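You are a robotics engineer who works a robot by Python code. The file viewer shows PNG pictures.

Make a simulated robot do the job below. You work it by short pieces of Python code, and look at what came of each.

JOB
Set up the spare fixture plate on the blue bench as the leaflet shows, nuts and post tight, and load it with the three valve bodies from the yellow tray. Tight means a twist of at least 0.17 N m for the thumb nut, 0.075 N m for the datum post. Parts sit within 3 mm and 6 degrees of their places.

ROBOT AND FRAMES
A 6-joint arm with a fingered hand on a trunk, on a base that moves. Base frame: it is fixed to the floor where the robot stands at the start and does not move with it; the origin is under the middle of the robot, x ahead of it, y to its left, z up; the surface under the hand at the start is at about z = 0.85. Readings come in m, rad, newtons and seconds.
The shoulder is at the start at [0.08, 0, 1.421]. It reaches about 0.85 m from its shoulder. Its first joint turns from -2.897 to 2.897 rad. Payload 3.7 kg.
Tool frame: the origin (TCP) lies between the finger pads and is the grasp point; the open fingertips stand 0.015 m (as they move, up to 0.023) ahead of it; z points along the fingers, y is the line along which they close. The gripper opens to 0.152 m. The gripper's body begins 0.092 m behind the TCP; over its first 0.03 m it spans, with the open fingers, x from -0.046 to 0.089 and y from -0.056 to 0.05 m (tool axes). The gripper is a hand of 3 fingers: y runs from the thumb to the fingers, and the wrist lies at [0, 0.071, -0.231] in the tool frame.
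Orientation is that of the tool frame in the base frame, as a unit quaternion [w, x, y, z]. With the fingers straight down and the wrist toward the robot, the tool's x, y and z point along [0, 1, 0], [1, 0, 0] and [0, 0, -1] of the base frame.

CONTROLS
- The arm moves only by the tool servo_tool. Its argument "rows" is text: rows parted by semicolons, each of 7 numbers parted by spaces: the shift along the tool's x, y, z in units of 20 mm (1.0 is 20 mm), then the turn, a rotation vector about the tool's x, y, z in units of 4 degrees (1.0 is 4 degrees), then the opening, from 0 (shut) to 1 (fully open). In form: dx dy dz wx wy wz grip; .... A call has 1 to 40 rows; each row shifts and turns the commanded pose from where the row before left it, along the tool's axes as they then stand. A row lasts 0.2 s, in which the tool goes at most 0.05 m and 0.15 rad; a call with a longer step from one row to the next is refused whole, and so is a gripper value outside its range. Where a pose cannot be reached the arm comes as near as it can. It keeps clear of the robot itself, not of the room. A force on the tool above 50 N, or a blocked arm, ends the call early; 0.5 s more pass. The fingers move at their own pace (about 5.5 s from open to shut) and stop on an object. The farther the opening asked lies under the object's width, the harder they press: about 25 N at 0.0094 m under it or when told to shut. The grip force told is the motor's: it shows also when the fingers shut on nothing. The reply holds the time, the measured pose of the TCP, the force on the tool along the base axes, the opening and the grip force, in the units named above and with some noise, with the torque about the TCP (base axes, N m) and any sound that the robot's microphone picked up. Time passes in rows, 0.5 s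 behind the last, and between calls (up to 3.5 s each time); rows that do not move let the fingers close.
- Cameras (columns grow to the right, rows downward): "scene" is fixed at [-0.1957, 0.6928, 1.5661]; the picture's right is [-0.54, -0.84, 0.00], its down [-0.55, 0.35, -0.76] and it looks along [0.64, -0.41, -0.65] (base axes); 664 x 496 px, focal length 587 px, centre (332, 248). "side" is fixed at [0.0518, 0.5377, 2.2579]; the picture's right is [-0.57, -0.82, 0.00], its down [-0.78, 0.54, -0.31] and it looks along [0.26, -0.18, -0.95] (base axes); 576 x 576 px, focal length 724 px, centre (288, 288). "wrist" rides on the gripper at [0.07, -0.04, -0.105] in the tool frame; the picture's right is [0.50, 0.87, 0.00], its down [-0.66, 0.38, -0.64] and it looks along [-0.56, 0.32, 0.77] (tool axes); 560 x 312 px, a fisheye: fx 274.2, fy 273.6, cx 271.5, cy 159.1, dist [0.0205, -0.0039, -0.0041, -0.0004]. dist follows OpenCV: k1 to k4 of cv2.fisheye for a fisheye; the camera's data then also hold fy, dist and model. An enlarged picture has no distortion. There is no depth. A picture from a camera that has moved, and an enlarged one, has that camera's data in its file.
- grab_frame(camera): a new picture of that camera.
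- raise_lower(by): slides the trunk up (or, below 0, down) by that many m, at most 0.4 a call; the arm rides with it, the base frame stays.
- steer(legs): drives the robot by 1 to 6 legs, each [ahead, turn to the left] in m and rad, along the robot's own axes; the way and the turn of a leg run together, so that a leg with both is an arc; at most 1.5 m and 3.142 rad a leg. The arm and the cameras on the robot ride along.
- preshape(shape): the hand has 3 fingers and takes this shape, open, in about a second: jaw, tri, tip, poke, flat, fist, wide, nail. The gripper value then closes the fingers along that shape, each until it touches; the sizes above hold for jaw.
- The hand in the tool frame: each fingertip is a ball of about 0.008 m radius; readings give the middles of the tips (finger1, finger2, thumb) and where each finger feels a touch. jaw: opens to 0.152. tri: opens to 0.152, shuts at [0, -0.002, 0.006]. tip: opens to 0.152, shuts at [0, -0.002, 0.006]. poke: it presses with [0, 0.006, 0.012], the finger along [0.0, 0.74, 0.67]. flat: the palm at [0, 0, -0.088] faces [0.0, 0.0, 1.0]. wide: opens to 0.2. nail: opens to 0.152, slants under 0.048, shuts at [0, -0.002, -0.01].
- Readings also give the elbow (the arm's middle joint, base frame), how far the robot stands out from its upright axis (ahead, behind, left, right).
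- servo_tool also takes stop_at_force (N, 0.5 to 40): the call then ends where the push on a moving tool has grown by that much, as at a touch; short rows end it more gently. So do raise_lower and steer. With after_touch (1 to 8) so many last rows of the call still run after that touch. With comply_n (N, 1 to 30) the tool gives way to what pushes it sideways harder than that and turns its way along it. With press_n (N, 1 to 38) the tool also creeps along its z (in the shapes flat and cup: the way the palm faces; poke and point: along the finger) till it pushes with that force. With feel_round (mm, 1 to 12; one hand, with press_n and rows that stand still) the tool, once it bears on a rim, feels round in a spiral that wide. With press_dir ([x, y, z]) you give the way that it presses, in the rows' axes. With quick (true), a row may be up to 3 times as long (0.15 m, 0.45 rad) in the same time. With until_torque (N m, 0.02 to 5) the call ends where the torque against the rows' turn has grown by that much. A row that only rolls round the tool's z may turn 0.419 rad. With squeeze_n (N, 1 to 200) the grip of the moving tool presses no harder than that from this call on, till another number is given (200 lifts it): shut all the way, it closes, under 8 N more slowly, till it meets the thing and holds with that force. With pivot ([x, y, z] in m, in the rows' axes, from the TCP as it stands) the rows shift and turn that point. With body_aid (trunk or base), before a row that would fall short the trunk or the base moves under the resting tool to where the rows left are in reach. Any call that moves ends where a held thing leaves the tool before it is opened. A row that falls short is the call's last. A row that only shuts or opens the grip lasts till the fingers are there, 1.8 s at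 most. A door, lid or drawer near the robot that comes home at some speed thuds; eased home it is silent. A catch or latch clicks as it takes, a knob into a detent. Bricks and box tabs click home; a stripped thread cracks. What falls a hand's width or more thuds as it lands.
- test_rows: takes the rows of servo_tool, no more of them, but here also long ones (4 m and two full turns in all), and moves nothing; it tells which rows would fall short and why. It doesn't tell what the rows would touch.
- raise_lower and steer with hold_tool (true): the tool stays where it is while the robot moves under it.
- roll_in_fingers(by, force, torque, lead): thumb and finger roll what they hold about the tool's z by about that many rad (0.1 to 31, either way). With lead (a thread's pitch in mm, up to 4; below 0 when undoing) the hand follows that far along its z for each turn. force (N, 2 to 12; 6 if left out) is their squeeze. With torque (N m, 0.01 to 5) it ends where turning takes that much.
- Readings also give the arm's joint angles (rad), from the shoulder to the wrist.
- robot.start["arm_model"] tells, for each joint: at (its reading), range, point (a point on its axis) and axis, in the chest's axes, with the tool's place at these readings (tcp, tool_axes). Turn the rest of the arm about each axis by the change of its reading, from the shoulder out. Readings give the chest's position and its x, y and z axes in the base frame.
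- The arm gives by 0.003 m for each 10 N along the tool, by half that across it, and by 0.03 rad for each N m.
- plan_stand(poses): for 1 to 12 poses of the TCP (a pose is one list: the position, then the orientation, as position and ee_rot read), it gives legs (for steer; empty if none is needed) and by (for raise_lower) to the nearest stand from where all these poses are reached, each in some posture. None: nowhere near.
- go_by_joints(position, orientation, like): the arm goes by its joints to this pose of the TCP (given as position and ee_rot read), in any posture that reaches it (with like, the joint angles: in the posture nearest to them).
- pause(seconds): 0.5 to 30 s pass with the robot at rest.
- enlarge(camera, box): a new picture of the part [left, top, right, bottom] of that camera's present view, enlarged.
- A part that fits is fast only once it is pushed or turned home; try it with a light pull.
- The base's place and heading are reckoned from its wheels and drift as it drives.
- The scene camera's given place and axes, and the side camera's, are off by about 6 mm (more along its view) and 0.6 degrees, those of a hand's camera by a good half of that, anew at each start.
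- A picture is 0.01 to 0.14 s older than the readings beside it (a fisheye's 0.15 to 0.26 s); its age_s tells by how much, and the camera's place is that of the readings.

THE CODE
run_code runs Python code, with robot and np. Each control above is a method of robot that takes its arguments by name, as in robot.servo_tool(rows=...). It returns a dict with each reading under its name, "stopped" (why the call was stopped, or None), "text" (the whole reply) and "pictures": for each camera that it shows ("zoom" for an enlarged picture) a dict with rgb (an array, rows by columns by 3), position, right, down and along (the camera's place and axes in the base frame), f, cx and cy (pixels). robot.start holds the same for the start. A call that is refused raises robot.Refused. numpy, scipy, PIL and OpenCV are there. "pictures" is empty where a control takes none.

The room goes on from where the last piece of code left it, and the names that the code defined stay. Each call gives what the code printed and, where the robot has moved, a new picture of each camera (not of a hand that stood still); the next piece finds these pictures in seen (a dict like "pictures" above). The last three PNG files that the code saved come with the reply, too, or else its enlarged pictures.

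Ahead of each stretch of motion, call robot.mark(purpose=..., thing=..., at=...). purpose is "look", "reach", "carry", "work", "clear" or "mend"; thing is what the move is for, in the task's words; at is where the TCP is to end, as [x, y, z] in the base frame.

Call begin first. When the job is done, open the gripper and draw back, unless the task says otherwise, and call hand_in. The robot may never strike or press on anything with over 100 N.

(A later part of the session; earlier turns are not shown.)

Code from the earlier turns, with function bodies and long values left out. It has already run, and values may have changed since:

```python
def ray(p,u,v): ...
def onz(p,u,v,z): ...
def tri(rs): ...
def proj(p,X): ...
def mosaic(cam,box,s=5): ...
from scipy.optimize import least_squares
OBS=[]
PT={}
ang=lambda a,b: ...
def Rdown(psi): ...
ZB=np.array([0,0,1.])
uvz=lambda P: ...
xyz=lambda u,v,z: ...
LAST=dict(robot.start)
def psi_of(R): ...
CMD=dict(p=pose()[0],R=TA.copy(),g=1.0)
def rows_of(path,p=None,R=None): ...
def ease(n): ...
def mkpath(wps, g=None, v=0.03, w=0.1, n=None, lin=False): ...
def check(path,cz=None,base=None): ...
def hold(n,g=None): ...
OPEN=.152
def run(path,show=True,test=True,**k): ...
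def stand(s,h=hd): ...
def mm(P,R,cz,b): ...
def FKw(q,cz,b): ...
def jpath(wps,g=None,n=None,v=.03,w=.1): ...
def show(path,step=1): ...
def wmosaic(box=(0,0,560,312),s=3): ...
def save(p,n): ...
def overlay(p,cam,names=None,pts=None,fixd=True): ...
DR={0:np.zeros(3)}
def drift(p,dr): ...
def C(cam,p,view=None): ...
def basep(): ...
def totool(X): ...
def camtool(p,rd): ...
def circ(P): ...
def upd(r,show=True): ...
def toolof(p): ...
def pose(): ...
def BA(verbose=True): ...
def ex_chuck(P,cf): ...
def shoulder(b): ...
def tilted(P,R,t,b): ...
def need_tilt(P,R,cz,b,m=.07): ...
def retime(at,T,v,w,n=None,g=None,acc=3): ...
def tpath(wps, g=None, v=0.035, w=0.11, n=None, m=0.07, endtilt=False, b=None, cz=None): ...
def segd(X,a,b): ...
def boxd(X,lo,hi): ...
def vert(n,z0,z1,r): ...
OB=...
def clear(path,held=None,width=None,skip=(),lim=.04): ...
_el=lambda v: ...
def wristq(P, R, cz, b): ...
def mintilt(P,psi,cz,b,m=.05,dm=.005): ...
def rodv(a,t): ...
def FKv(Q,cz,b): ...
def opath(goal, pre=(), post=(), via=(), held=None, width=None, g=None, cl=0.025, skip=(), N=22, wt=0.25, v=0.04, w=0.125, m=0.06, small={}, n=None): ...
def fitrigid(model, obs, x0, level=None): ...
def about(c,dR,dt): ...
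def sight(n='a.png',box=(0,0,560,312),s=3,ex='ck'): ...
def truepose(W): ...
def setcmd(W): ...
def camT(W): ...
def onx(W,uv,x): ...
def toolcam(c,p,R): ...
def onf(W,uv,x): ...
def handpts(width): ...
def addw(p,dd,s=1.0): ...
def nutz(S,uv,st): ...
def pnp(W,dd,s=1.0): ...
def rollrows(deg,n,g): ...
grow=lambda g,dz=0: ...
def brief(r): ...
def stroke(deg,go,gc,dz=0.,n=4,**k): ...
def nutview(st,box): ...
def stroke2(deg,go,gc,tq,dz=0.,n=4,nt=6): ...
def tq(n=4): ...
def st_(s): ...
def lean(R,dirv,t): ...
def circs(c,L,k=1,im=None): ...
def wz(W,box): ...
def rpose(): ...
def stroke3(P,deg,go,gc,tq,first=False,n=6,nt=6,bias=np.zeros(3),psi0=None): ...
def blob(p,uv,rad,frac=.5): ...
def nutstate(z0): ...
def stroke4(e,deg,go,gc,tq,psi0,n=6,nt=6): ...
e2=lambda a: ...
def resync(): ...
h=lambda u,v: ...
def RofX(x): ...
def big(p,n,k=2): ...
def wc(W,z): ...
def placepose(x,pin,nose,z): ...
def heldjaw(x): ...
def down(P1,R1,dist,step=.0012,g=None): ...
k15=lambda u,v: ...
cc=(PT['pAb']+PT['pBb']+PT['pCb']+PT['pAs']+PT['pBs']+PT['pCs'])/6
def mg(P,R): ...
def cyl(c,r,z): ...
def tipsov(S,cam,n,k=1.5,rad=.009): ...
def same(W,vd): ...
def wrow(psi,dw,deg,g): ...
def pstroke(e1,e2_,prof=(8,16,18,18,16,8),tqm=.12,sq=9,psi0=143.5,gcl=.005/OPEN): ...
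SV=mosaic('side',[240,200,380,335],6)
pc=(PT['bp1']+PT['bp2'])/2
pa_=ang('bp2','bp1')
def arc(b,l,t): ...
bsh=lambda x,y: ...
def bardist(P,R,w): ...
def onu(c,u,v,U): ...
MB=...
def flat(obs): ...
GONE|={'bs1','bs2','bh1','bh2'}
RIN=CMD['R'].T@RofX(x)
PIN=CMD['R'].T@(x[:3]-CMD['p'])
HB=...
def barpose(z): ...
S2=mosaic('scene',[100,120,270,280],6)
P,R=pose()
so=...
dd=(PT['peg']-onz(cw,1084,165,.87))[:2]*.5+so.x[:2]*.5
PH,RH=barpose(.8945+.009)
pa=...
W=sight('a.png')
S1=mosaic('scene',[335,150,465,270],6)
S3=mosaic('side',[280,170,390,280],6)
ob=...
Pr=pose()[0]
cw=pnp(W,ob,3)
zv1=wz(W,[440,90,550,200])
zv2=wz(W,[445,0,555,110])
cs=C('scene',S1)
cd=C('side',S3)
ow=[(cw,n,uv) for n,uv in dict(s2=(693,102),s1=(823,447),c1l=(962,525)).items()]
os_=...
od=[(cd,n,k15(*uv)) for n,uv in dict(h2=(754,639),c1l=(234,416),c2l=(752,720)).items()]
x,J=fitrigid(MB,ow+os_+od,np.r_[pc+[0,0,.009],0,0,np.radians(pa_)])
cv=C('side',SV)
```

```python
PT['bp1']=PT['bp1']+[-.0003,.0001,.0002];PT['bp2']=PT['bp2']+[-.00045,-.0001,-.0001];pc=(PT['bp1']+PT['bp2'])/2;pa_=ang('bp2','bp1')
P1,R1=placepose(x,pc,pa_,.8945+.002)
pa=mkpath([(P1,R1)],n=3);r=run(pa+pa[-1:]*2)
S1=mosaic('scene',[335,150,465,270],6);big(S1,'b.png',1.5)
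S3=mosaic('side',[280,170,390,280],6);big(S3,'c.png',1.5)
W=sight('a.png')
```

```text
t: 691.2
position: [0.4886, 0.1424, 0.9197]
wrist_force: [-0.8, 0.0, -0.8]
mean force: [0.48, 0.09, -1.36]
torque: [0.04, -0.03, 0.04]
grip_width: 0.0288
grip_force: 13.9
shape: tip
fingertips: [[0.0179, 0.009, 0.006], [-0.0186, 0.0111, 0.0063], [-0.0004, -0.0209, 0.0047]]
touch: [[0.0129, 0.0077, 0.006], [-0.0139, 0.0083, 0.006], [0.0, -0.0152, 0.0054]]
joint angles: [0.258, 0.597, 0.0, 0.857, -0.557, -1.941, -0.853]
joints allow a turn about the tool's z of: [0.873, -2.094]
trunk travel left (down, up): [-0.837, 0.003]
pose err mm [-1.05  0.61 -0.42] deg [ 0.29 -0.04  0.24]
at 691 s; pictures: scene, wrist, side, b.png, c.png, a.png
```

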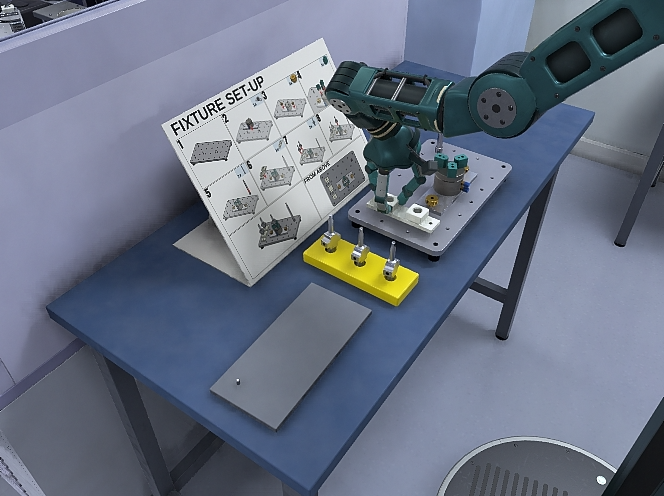

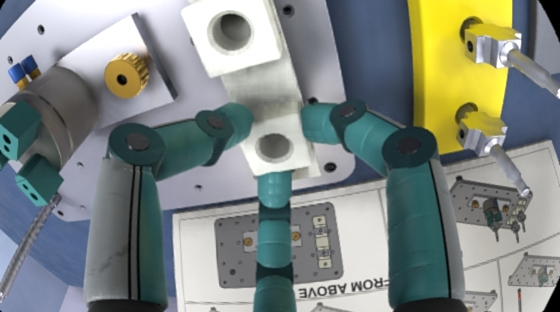

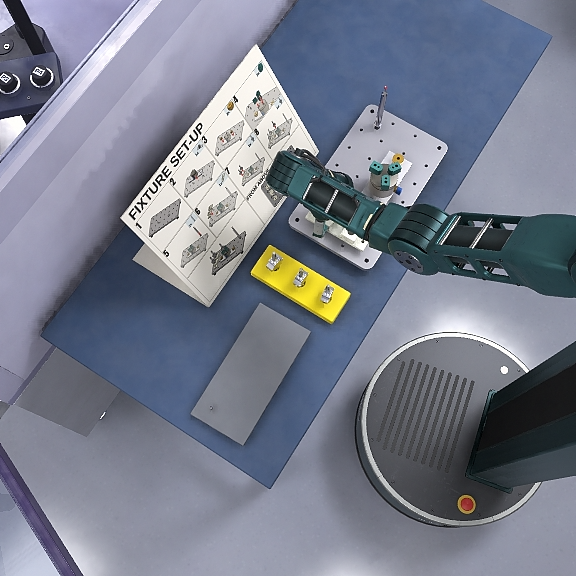

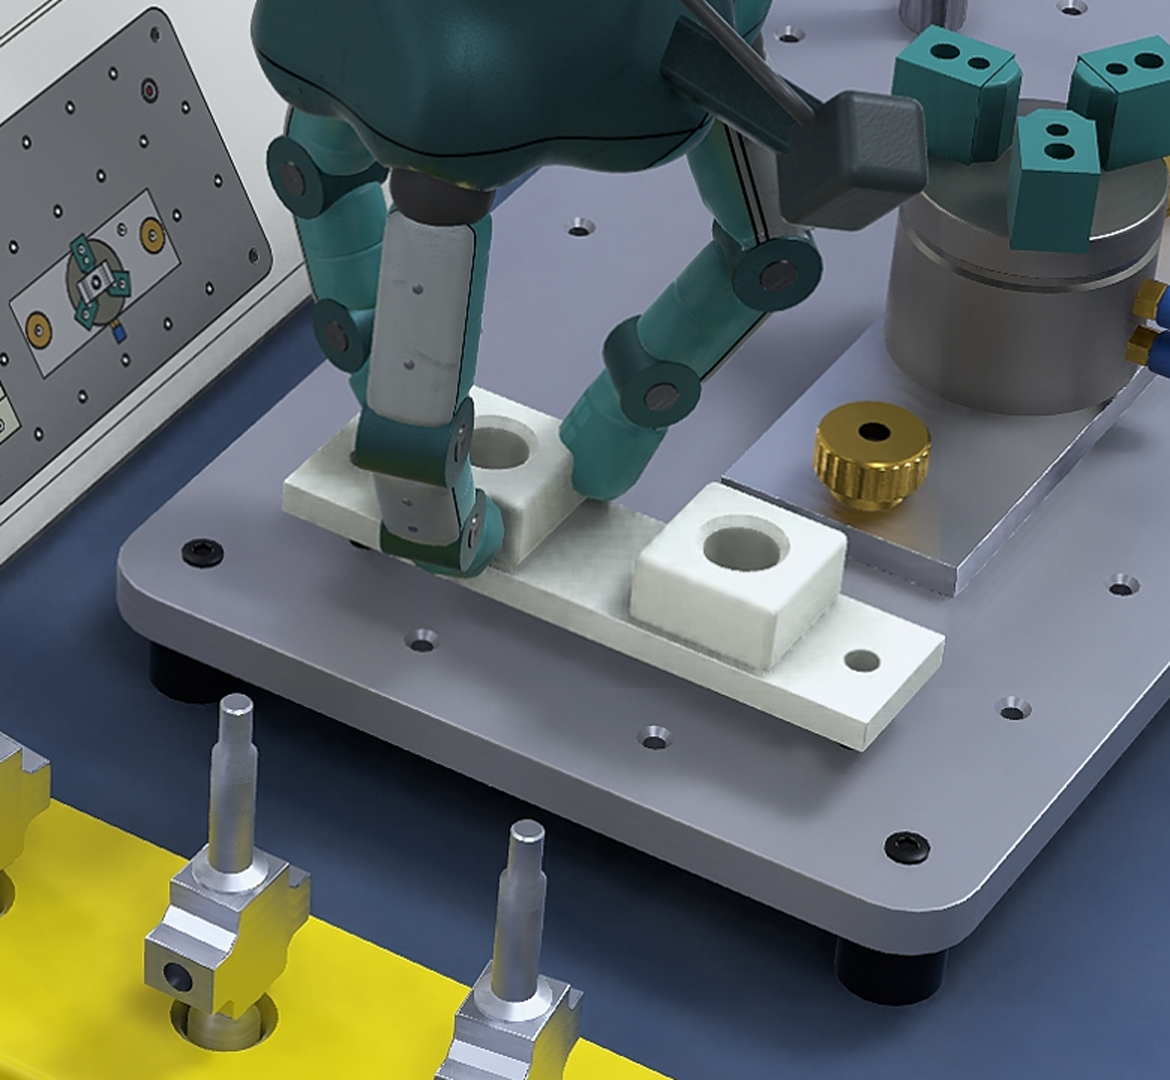

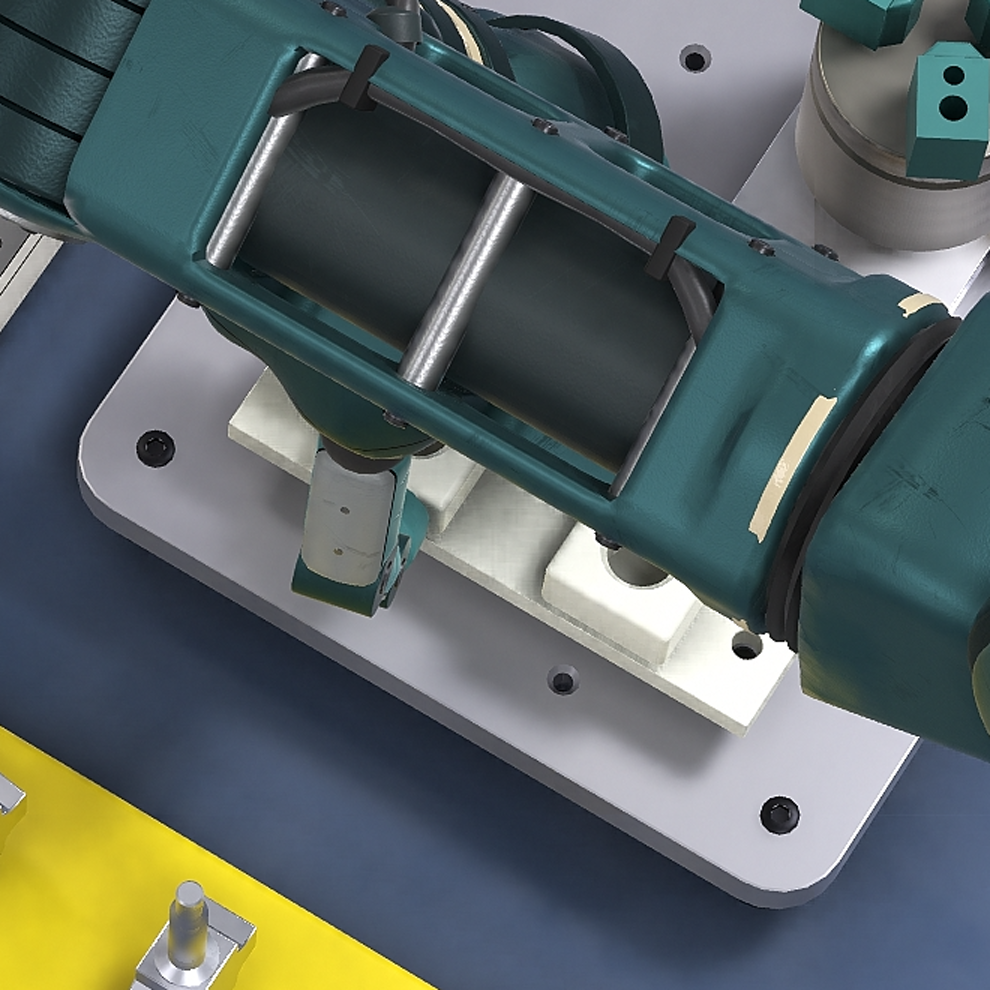

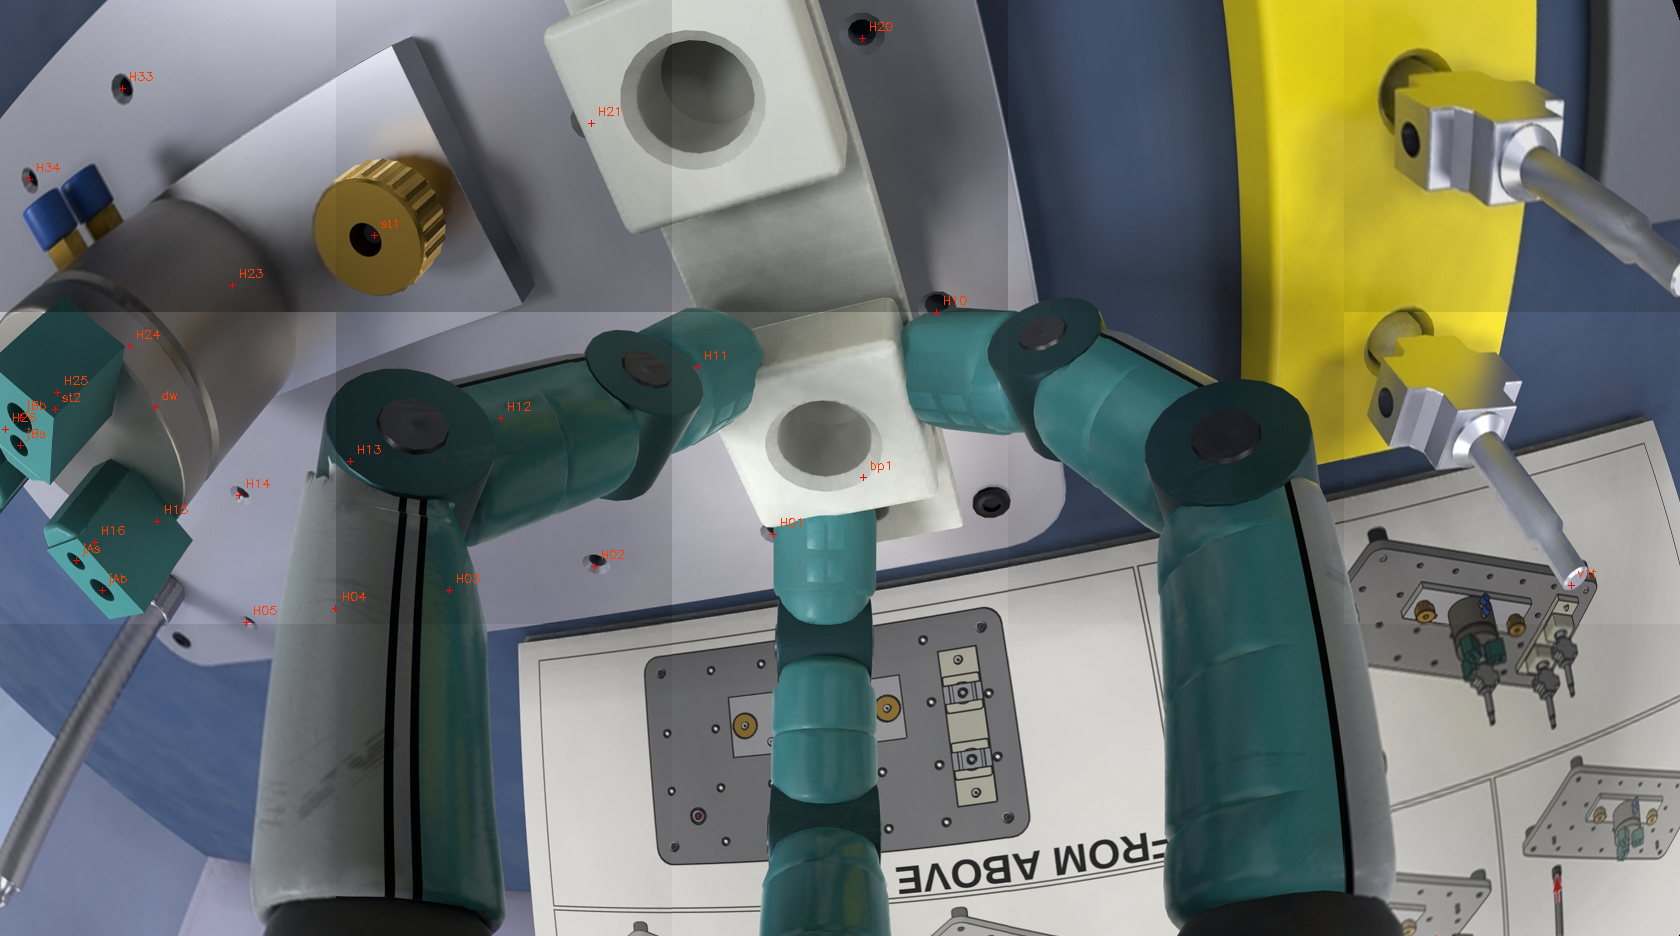

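```python
cw=pnp(W,{'H33':(122,88),'H34':(29,179),'H20':(863,34),'H10':(935,306),'H02':(596,564),'H14':(240,495),'jBb':(19,417),'jBs':(19,445),'jAb':(102,590),'jAs':(76,560),'v1t':(1575,577)},3)
cs=C('scene',S1);cd=C('side',S3)
ow=[(cw,n,uv) for n,uv in dict(s2=(693,102),s1=(823,447),c1l=(962,525)).items()]
os_=[(cs,n,k15(*uv)) for n,uv in dict(h2=(862,660),s2=(743,542),c1l=(282,482),c1l0=(283,513),c2r=(946,635),c2l=(866,722),c2l0=(862,752)).items()]
od=[(cd,n,k15(*uv)) for n,uv in dict(h2=(747,645),c1l=(228,423),c2l=(745,727)).items()]
x,J=fitrigid(MB,ow+os_+od,x);print((J['h10']-PT['bp1'])*1000,(J['h20']-PT['bp2'])*1000,CMD['R'].T@(J['s1']-CMD['p']))
```

```text
pnp max res 1.8 vd [-0.0001  0.0007  0.0005 -0.0008 -0.0008  0.0042] tool [0.4926 0.1355 0.9199] psi 65.28 z [ 0.0151 -0.0425 -0.999 ]
fit res [ 0.  -1.5 -0.1 -2.6 -0.   0.8 -0.5 -1.  -1.2  0.8  0.4 -0.4 -1.3 -0.4
 -0.2 -0.8 -0.2 -1.1 -0.6 -0.1 -0.7 -1.1 -0.3 -0.9  0.3 -1. ] tilt [0.66 0.22] yaw 22.34
[-0.3502  0.6996  1.9218] [-0.3846  0.8428  1.8133] [-0.0008  0.0004 -0.0004]
at 691 s; pictures: none, as the robot has not moved
```

```python
P1=CMD['p']+[.00035,-.0007,-.0003];R1=CMD['R']
pa=down(P1,R1,.017)
r=run(pa,stop_at_force=4);upd(robot.pause(seconds=.5),False);brief(LAST)
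S1=mosaic('scene',[335,150,465,270],6);big(S1,'b.png',1.5)
S3=mosaic('side',[280,170,390,280],6);big(S3,'c.png',1.5)
W=sight('a.png')
```

```text
t: 694.9
position: [0.4892, 0.1415, 0.9065]
wrist_force: [-0.6, 1.9, 2.3]
torque: [0.01, -0.03, 0.01]
grip_width: 0.029
grip_force: 14.3
shape: tip
fingertips: [[0.0179, 0.009, 0.006], [-0.0186, 0.0111, 0.0063], [-0.0004, -0.0209, 0.0047]]
touch: [[0.0135, 0.0082, 0.0061], [-0.0142, 0.0079, 0.0041], [-0.0001, -0.0148, 0.005]]
joint angles: [0.264, 0.621, 0.0, 0.752, -0.543, -1.869, -0.813]
joints allow a turn about the tool's z of: [3.84, -2.094]
trunk travel left (down, up): [-0.837, 0.003]
pose err mm [-0.14 -0.6   2.22] deg [-0.09 -0.01  0.18]
t 695.5 pos [0.4892, 0.1415, 0.9065] psi 65.7 F [-0.81, 2.89, 2.23] T [0.04, 0.02, 0.0] w 0.0289 14.0 None []
at 695 s; pictures: scene, wrist, side, b.png, c.png, a.png
```

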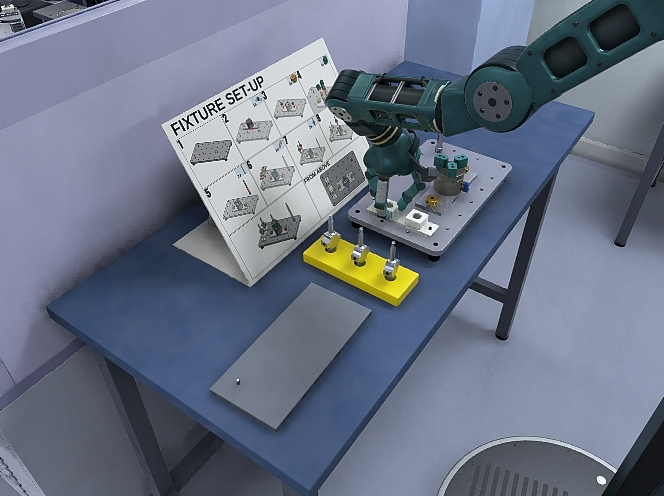

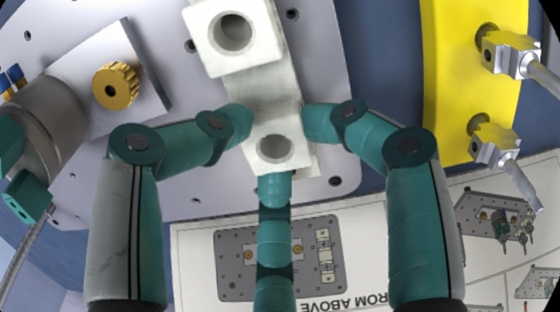

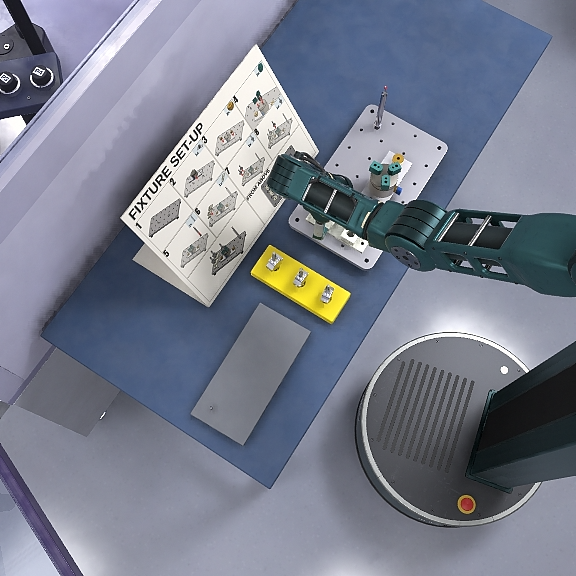

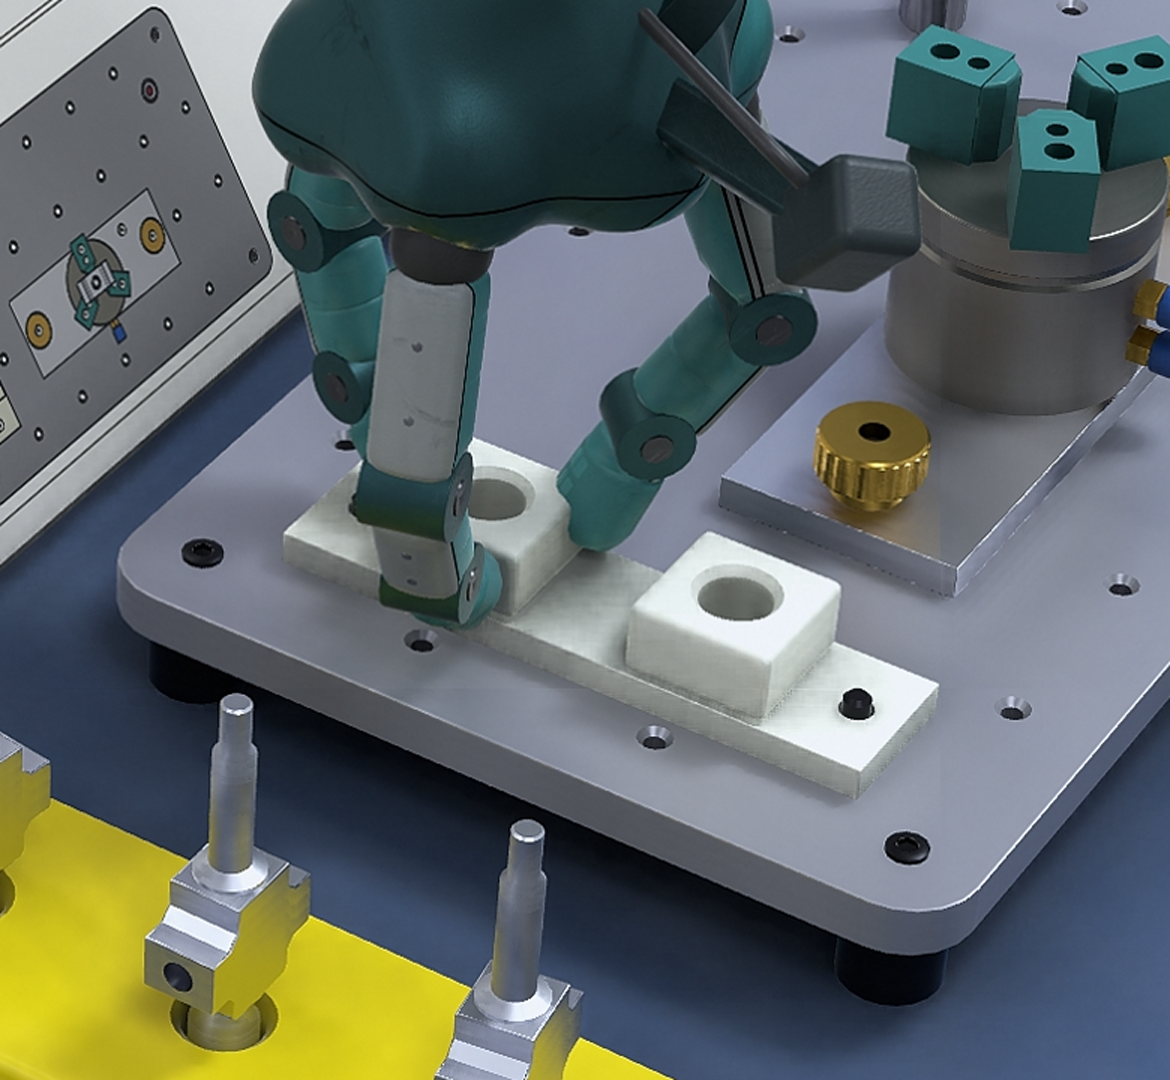

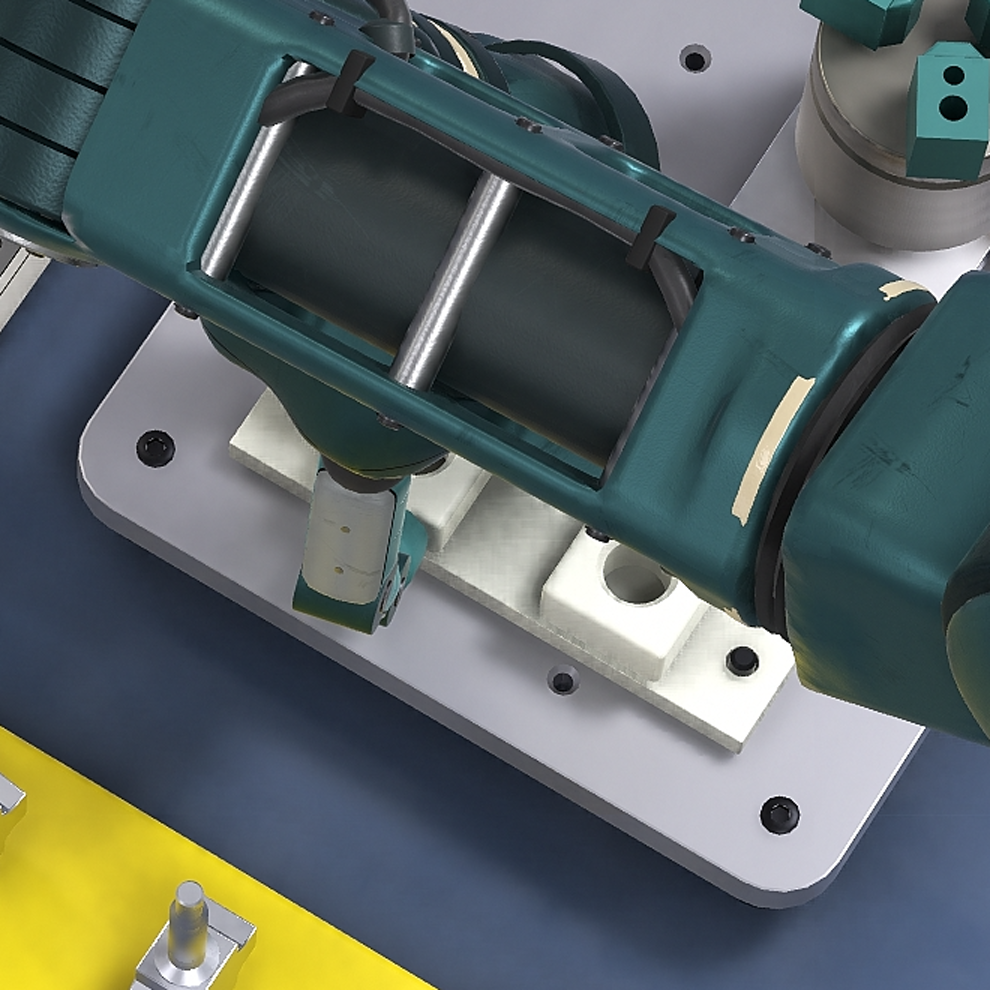

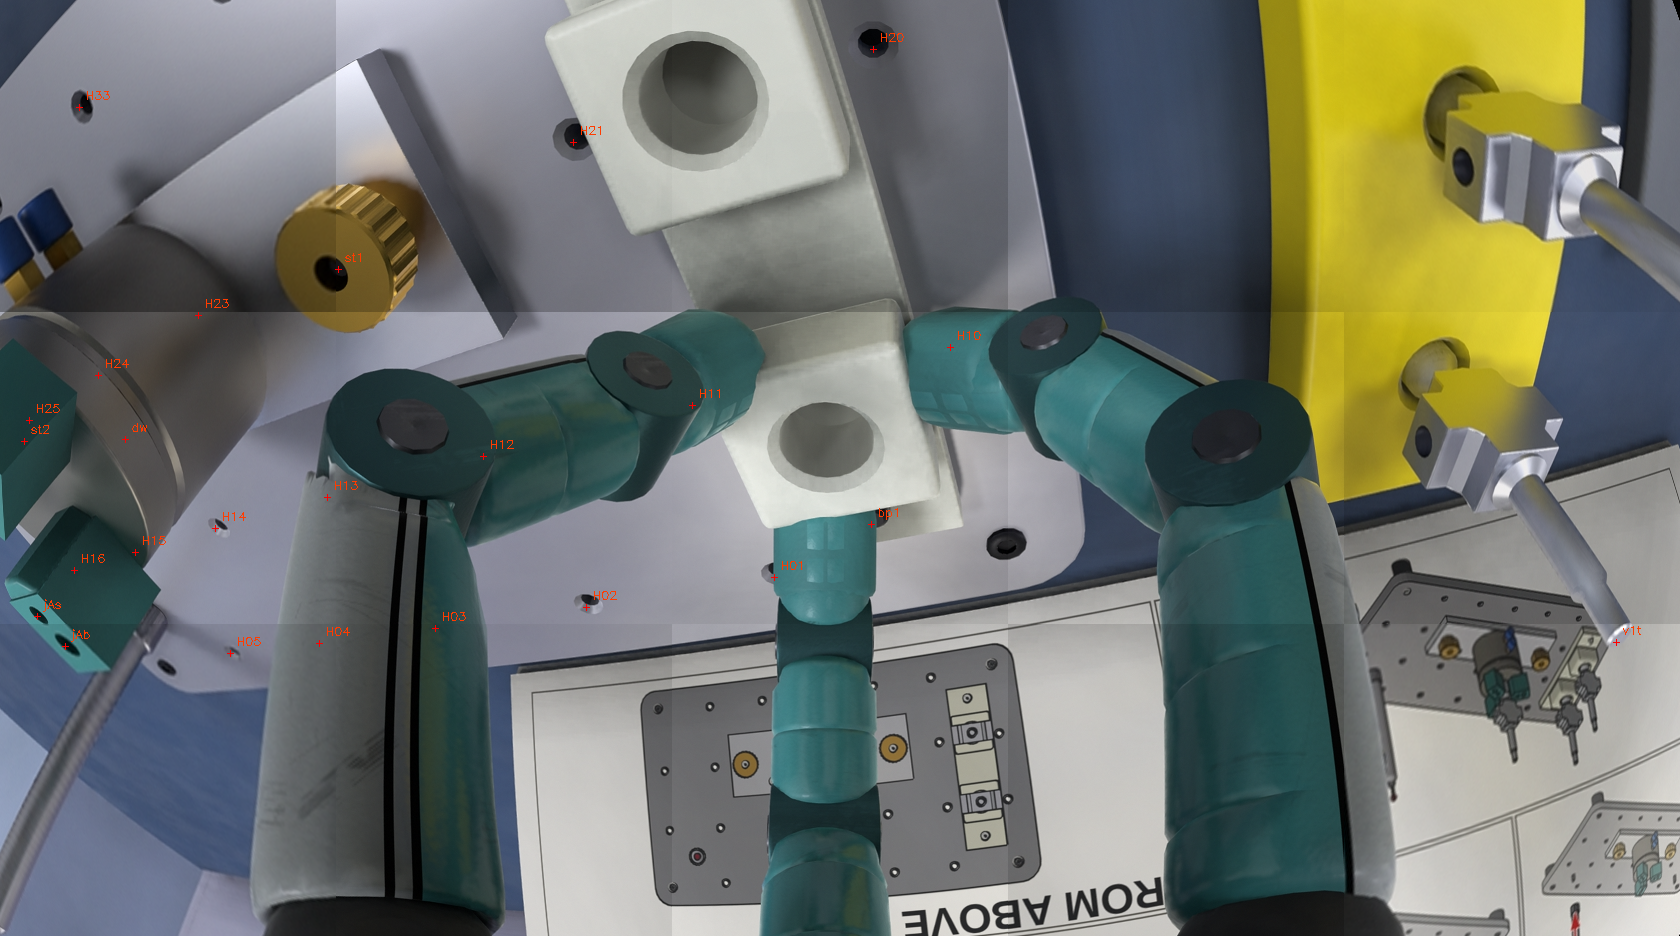

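```python
cw=pnp(W,{'H33':(81,106),'H21':(574,138),'H20':(876,44),'H02':(587,603),'H14':(219,526),'jAb':(67,645),'jAs':(38,615),'v1t':(1620,633)},3)
cs=C('scene',S1);cd=C('side',S3)
ow=[(cw,n,uv) for n,uv in dict(s2=(696,104),s1=(825,449),c1l=(963,525)).items()]
os_=[(cs,n,k15(*uv)) for n,uv in dict(h2=(856,708),s2=(738,592),c1l=(283,533),c1l0=(284,563),c2r=(940,685),c2l=(859,771),c2l0=(856,800)).items()]
od=[(cd,n,k15(*uv)) for n,uv in dict(h2=(742,661),c1l=(229,442),c2l=(740,743)).items()]
x,J=fitrigid(MB,ow+os_+od,x);print((J['h10']-PT['bp1'])*1000,(J['h20']-PT['bp2'])*1000,x[:3])
PT['n1']=J['s1'].copy();PT['n2']=J['s2'].copy();print(PT['n1'],PT['n2'])
# valve model
def vmodel(q):
    a,w,z1,Lh,z2,z3=q;M={'tip':np.zeros(3)}
    for sx,nx in((1,'p'),(-1,'m')):
        M['o'+nx]=np.array([sx*Lh,0,(z2+z3)/2])
        for sy,ny in((1,'p'),(-1,'m')):
            M['t'+nx+ny]=np.array([sx*a,sy*w,z1]);M['a'+nx+ny]=np.array([sx*Lh,sy*w,z2]);M['b'+nx+ny]=np.array([sx*Lh,sy*w,z3])
    return M
O=lambda c,k,**dd:[(c,n,np.array(uv)/k) for n,uv in dd.items()]
VO={'v1':O(zv1,2,tip=(684,819),tmp=(303,513),tmm=(249,621),tpp=(478,497),amp=(178,485),amm=(137,586),app=(499,450),bmp=(126,437),bmm=(87,538),om=(128,511))+O(cv,1.5,tip=(306,476),apm=(233,591),app=(286,630),amm=(335,483),amp=(387,524),op=(260,618)),
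'v2':O(zv2,2,tip=(846,982),tmp=(519,882),tmm=(494,973),tpp=(644,848),amp=(430,889),amm=(411,974),app=(656,827),bmp=(391,879),bmm=(377,960),om=(401,928))+O(cv,1.5,tip=(549,624),apm=(475,741),app=(533,776),amp=(616,656),op=(504,767))+O(cs,1.5,tip=(236,703),op=(177,977),apm=(145,935),app=(214,969),bpm=(143,984),bpp=(212,1018),amp=(311,872)),
'v3':O(zv2,2,tmp=(710,277),tmm=(667,476),tpp=(937,139),tpm=(855,379),amp=(553,373),amm=(526,543),bmp=(483,411),bmm=(467,562),om=(502,478))+O(cv,1.5,tip=(796,773),apm=(721,900),app=(784,924),amp=(849,792),op=(753,920))+O(cs,1.5,tip=(527,831))}
def f(y):
    M=vmodel(y[:6]);return np.concatenate([proj(c,y[6+6*i:9+6*i]+RofX(y[6+6*i:12+6*i])@M[n])-uv for i,k in enumerate(VO) for c,n,uv in VO[k]])
so=least_squares(f,np.r_[.008,.007,-.04,.017,-.048,-.06,np.concatenate([np.r_[PT[k+'t'],0,0,np.radians(112)] for k in VO])],x_scale=.001)
print('res',np.abs(so.fun).max().round(1),so.fun.std().round(2),'model',(so.x[:6]*1000).round(1));MV=vmodel(so.x[:6]);XV={k:so.x[6+6*i:12+6*i] for i,k in enumerate(VO)}
for k,v in XV.items():print(k,v[:3],np.degrees(v[3:]).round(2))
print('tray top',tri([ray(cs,*k15(224,1021)),(XV['v2'][:3],ZB)]))
zl=wz(W,[205,205,355,310]);big(zl,'a.png',2)
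big(mosaic('scene',[295,95,365,175],6),'b.png',2.5);big(mosaic('scene',[250,195,310,255],6),'c.png',3)
```

```text
pnp max res 1.7 vd [-0.0004  0.0008  0.0001 -0.0014 -0.0009  0.0038] tool [0.4937 0.1338 0.9053] psi 65.27 z [ 0.0163 -0.0423 -0.999 ]
fit res [-0.1 -1.9 -0.2 -3.  -0.3  0.9 -0.6 -0.6 -1.5  0.8 -0.2 -0.7 -1.8 -0.3
 -0.6 -1.8  0.1 -1.5 -0.8 -0.  -0.4 -0.6 -0.4 -1.2  0.4 -1. ] tilt [0.47 0.57] yaw 22.15
[  0.7253  -0.7962 -12.5615] [  0.5471  -0.2956 -11.8616] [0.4675 0.1234 0.8823]
[0.4946 0.1342 0.9061] [0.4409 0.1123 0.9064]
res 2.1 0.74 model [  8.6   7.7 -40.7  16.9 -49.3 -60.9]
v1 [0.48   0.272  0.9502] [  0.21  -0.11 104.43]
v2 [0.4227 0.2487 0.9502] [  0.04  -0.08 112.15]
v3 [0.3655 0.2253 0.9499] [ -0.02   0.18 120.14]
tray top (array([0.4227, 0.2487, 0.8709]), [0.0, 0.0])
at 695 s; pictures: a.png, b.png, c.png
```

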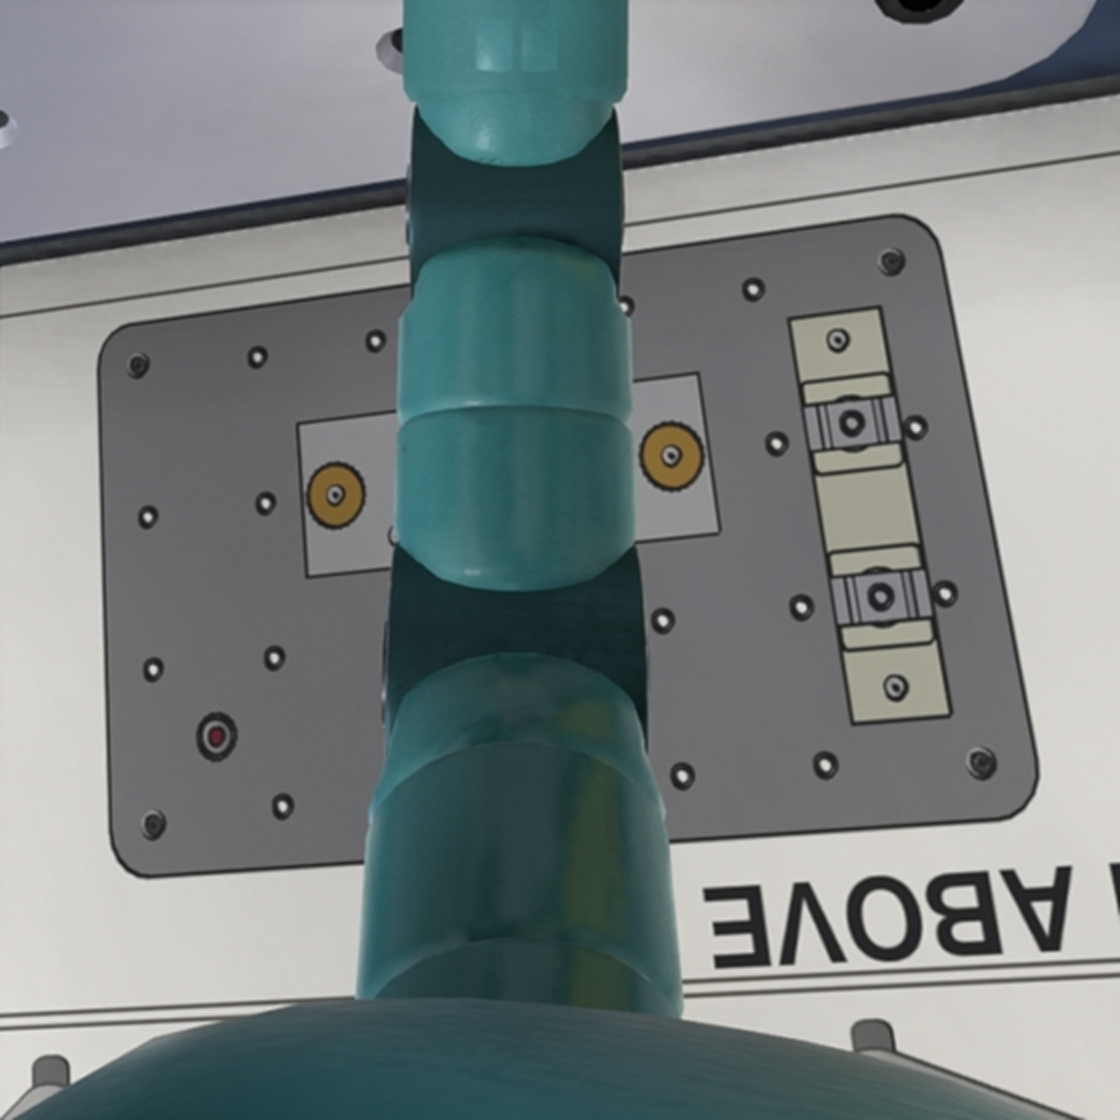

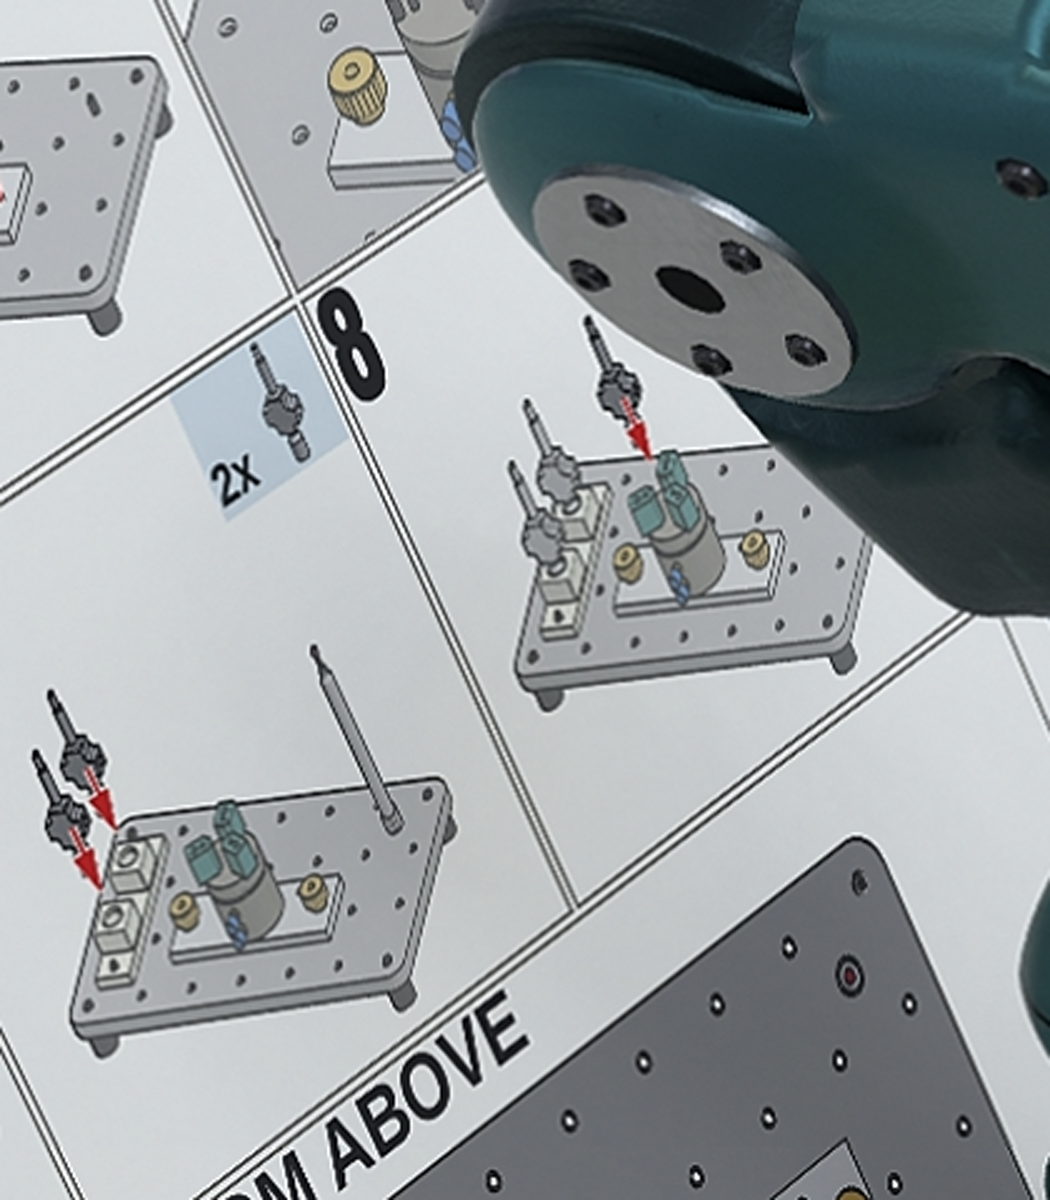

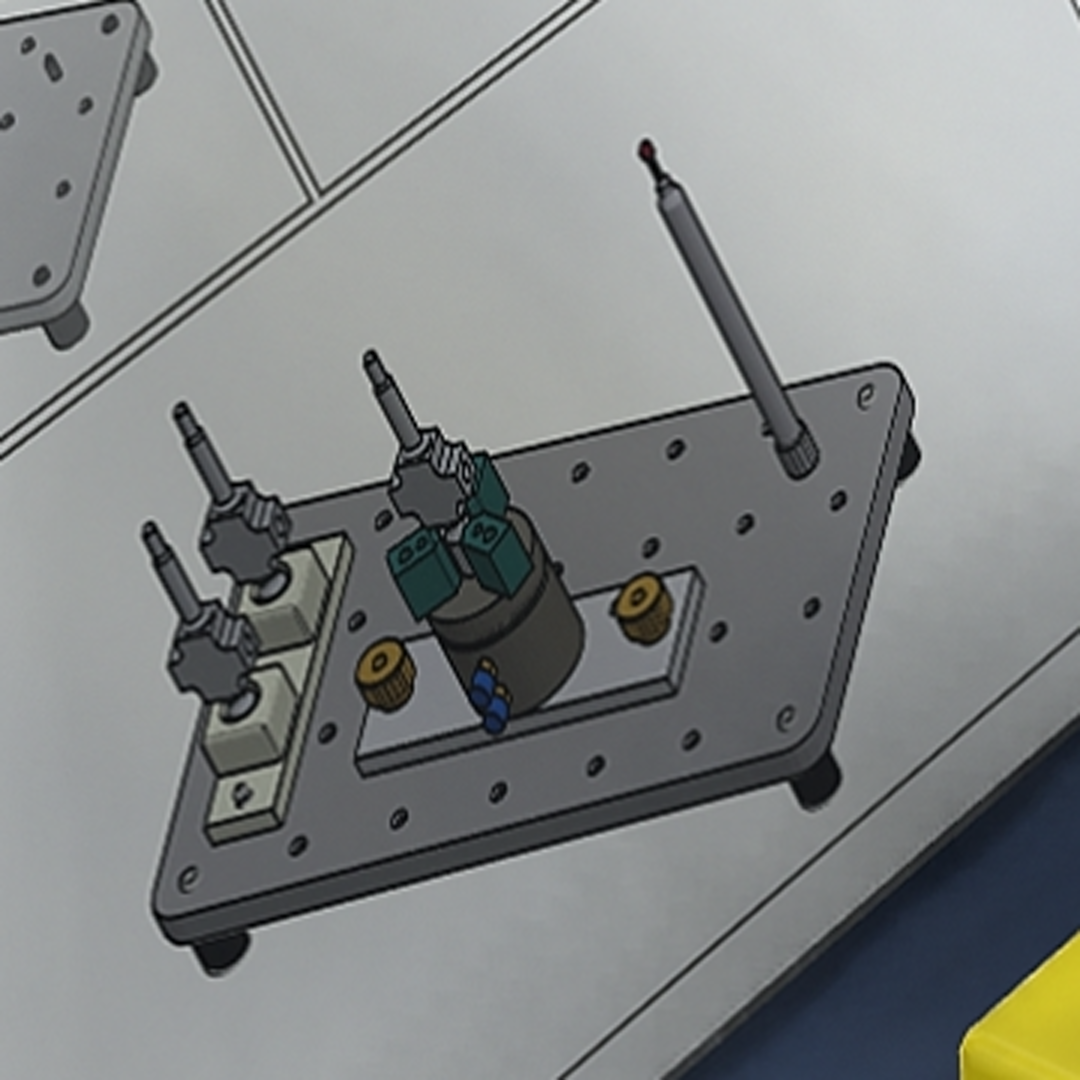

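```python
for k in('valves','bp1','bp2'):OB.pop(k,None)
GONE|={'bp1','bp2'}
def valveob(T):
    c=uvz(T)
    return lambda X:np.minimum(np.hypot(np.maximum(0,np.linalg.norm(X[:,:2]-c[:2],axis=1)-.004),np.maximum(0,X[:,2]-c[2])),boxd(X,c+[-.01,-.018,-.1],c+[.01,.018,-.039]))
for k in XV:OB[k]=valveob(XV[k][:3]);PT[k+'t']=XV[k][:3].copy()
cb=uvz(x[:3]);OB['bar']=lambda X:np.minimum(boxd(X,cb+[-.068,-.017,0],cb+[.068,.017,.012]),boxd(X,cb+[-.045,-.016,0],cb+[.045,.016,.024]))
b=basep()
for nm,P in[('v2',PT['v2t']),('v3',PT['v3t']),('v1',PT['v1t']),('n1',PT['n1']),('n2',PT['n2']),('chuck',cc)]:
    print(nm,{p:[mm(np.r_[P[:2],z],Rdown(p),1.477,b) for z in((.93,.97,1.0) if nm!='chuck' else(1.01,1.04,1.06))] for p in(112,120,130)})
p0,R0=CMD['p'].copy(),CMD['R'].copy();go=.042/OPEN
rel=[(p0+[0,0,z],R0,go) for z in(.0003,.0008,.002,.005)]
GV=np.r_[PT['v2t'][:2],.9305];RV=Rdown(120)
keep=dict(CMD);CMD['p']=rel[-1][0];CMD['g']=go
pa=opath((GV+[0,0,.046],RV),pre=[(p0+[0,0,.02],Rdown(67))],post=[(GV+[0,0,.03],RV),(GV+[0,0,.008],RV)],via=[(xyz(.50,-.02,.965),Rdown(100))],g=go,width=.042,m=.05,small={'v1':.018,'v2':.015,'v3':.018,'bar':.015})
CMD.update(keep)
pa=[(P,R,go if i<3 else .03/OPEN) for i,(P,R,g) in enumerate(pa)]
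show(pa);clear(pa[1:],width=.03);print(robot.test_rows(rows=rows_of(rel+pa))['text'])
```

```text
v2 {112: [' 0.18', ' 0.07', '-0.01'], 120: [' 0.25', ' 0.14', ' 0.06'], 130: [' 0.35', ' 0.23', ' 0.15']}
v3 {112: [' 0.08', '-0.03', '-0.11'], 120: [' 0.15', ' 0.04', '-0.03'], 130: [' 0.25', ' 0.14', ' 0.06']}
v1 {112: [' 0.34', ' 0.20', ' 0.12'], 120: [' 0.39', ' 0.27', ' 0.18'], 130: [' 0.47', ' 0.35', ' 0.27']}
n1 {112: [' 0.39', ' 0.28', ' 0.20'], 120: [' 0.47', ' 0.35', ' 0.27'], 130: [' 0.56', ' 0.45', ' 0.36']}
n2 {112: [' 0.32', ' 0.21', ' 0.13'], 120: [' 0.40', ' 0.29', ' 0.21'], 130: [' 0.50', ' 0.39', ' 0.30']}
chuck {112: [' 0.33', ' 0.25', ' 0.20'], 120: [' 0.40', ' 0.32', ' 0.26'], 130: [' 0.48', ' 0.39', ' 0.33']}
[ 0.508 -0.064  0.918] psi 66 tilt 1 0.1
[ 0.508 -0.061  0.93 ] psi 69 tilt 0 0.06
[ 0.509 -0.049  0.939] psi 75 tilt 0 0.05
[ 0.507 -0.033  0.945] psi 82 tilt 0 0.05
[ 0.504 -0.016  0.951] psi 89 tilt 0 0.05
[0.499 0.002 0.957] psi 95 tilt 0 0.06
[0.495 0.021 0.963] psi 102 tilt 0 0.07
[0.49  0.039 0.969] psi 109 tilt 0 0.08
[0.487 0.058 0.974] psi 116 tilt 0 0.11
[0.485 0.07  0.967] psi 120 tilt 0 0.15
[0.485 0.07  0.946] psi 120 tilt 0 0.2
[0.485 0.07  0.938] psi 120 tilt 0 0.23
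clearance {'table': (0.033, 0, 12), 'bar': (0.009, 0, 24), 'v2': (0.01, 9, 24), 'v1': (0.023, 10, 15), 'v3': (0.013, 10, 3)}
every row is in reach
fingertips at the last pose, as now bent (base frame): [[0.397, 0.253, 0.931], [0.428, 0.273, 0.932], [0.428, 0.236, 0.932]]
at 695 s; pictures: scene, wrist, side
```

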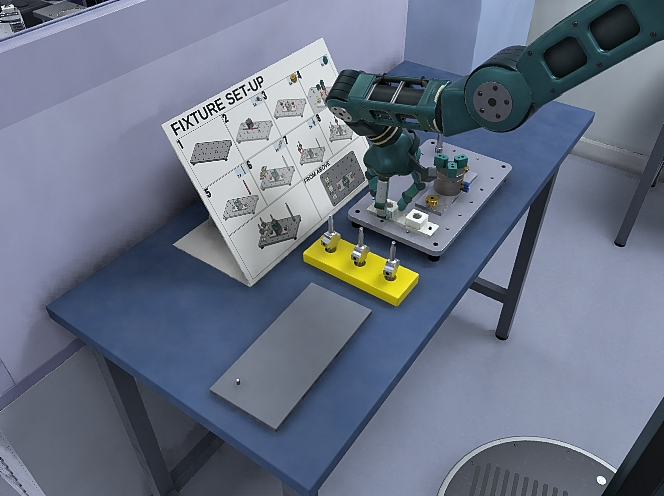

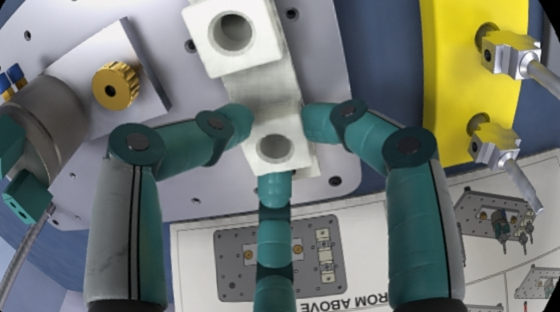

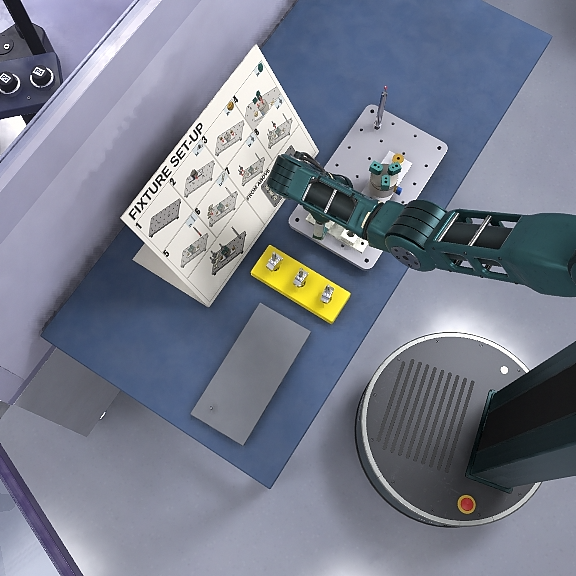

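```python
go=.038/OPEN
rel=[(p0+[0,0,z],R0,go) for z in(.0003,.001,.0025,.005)]
keep=dict(CMD);CMD['p']=rel[-1][0];CMD['g']=go
pa=opath((GV+[0,0,.046],RV),pre=[(p0+[0,0,.02],Rdown(67))],post=[(GV+[0,0,.03],RV),(GV+[0,0,.0005],RV)],via=[(xyz(.50,-.02,.965),Rdown(100))],g=go,width=.038,m=.05,small={'v1':.018,'v2':.015,'v3':.018,'bar':.015},v=.025)
CMD.update(keep)
pa=[(P,R,go if i<3 else .026/OPEN) for i,(P,R,g) in enumerate(pa)];clear(pa[1:],width=.026)
robot.mark(purpose='clear',thing='nest bar',at=pa[1][0].tolist())
r=run(rel+pa[:1],show=False);brief(r)
if not r['stopped']:
    robot.mark(purpose='reach',thing='first valve body',at=GV.tolist())
    r=run(pa[1:]+pa[-1:]*2)
W=sight('a.png')
S1=mosaic('scene',[310,180,440,300],6);big(S1,'b.png',1.5)
S3=mosaic('side',[280,170,390,280],6);big(S3,'c.png',1.5)
```

```text
clearance {'table': (0.03, 0, 12), 'bar': (0.006, 0, 24), 'v2': (0.005, 11, 24), 'v1': (0.022, 11, 17), 'v3': (0.012, 11, 5)}
pose err mm [-1.69 -0.55 -0.5 ] deg [-0.44  0.35  0.29]
t 698.2 pos [0.4897, 0.1395, 0.9126] psi 66.2 F [0.0, 0.5, 0.2] T [-0.03, 0.01, -0.03] w 0.0371 0.1 None []
t: 701.1
position: [0.4176, 0.2537, 0.9286]
wrist_force: [-0.6, 0.5, 0.4]
mean force: [0.1, -0.11, -0.03]
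torque: [-0.04, 0.01, -0.04]
grip_width: 0.0254
grip_force: 0.0
shape: tip
fingertips: [[0.0179, 0.0096, 0.0063], [-0.018, 0.0108, 0.006], [0.0001, -0.021, 0.0061]]
joint angles: [-0.087, 0.346, 0.0, 1.328, -0.705, -1.765, -1.511]
joints allow a turn about the tool's z of: [0.524, -1.396]
trunk travel left (down, up): [-0.837, 0.003]
pose err mm [-0.67 -0.93 -2.16] deg [-0.45  0.15  0.18]
at 701 s; pictures: scene, wrist, side, a.png, b.png, c.png
```

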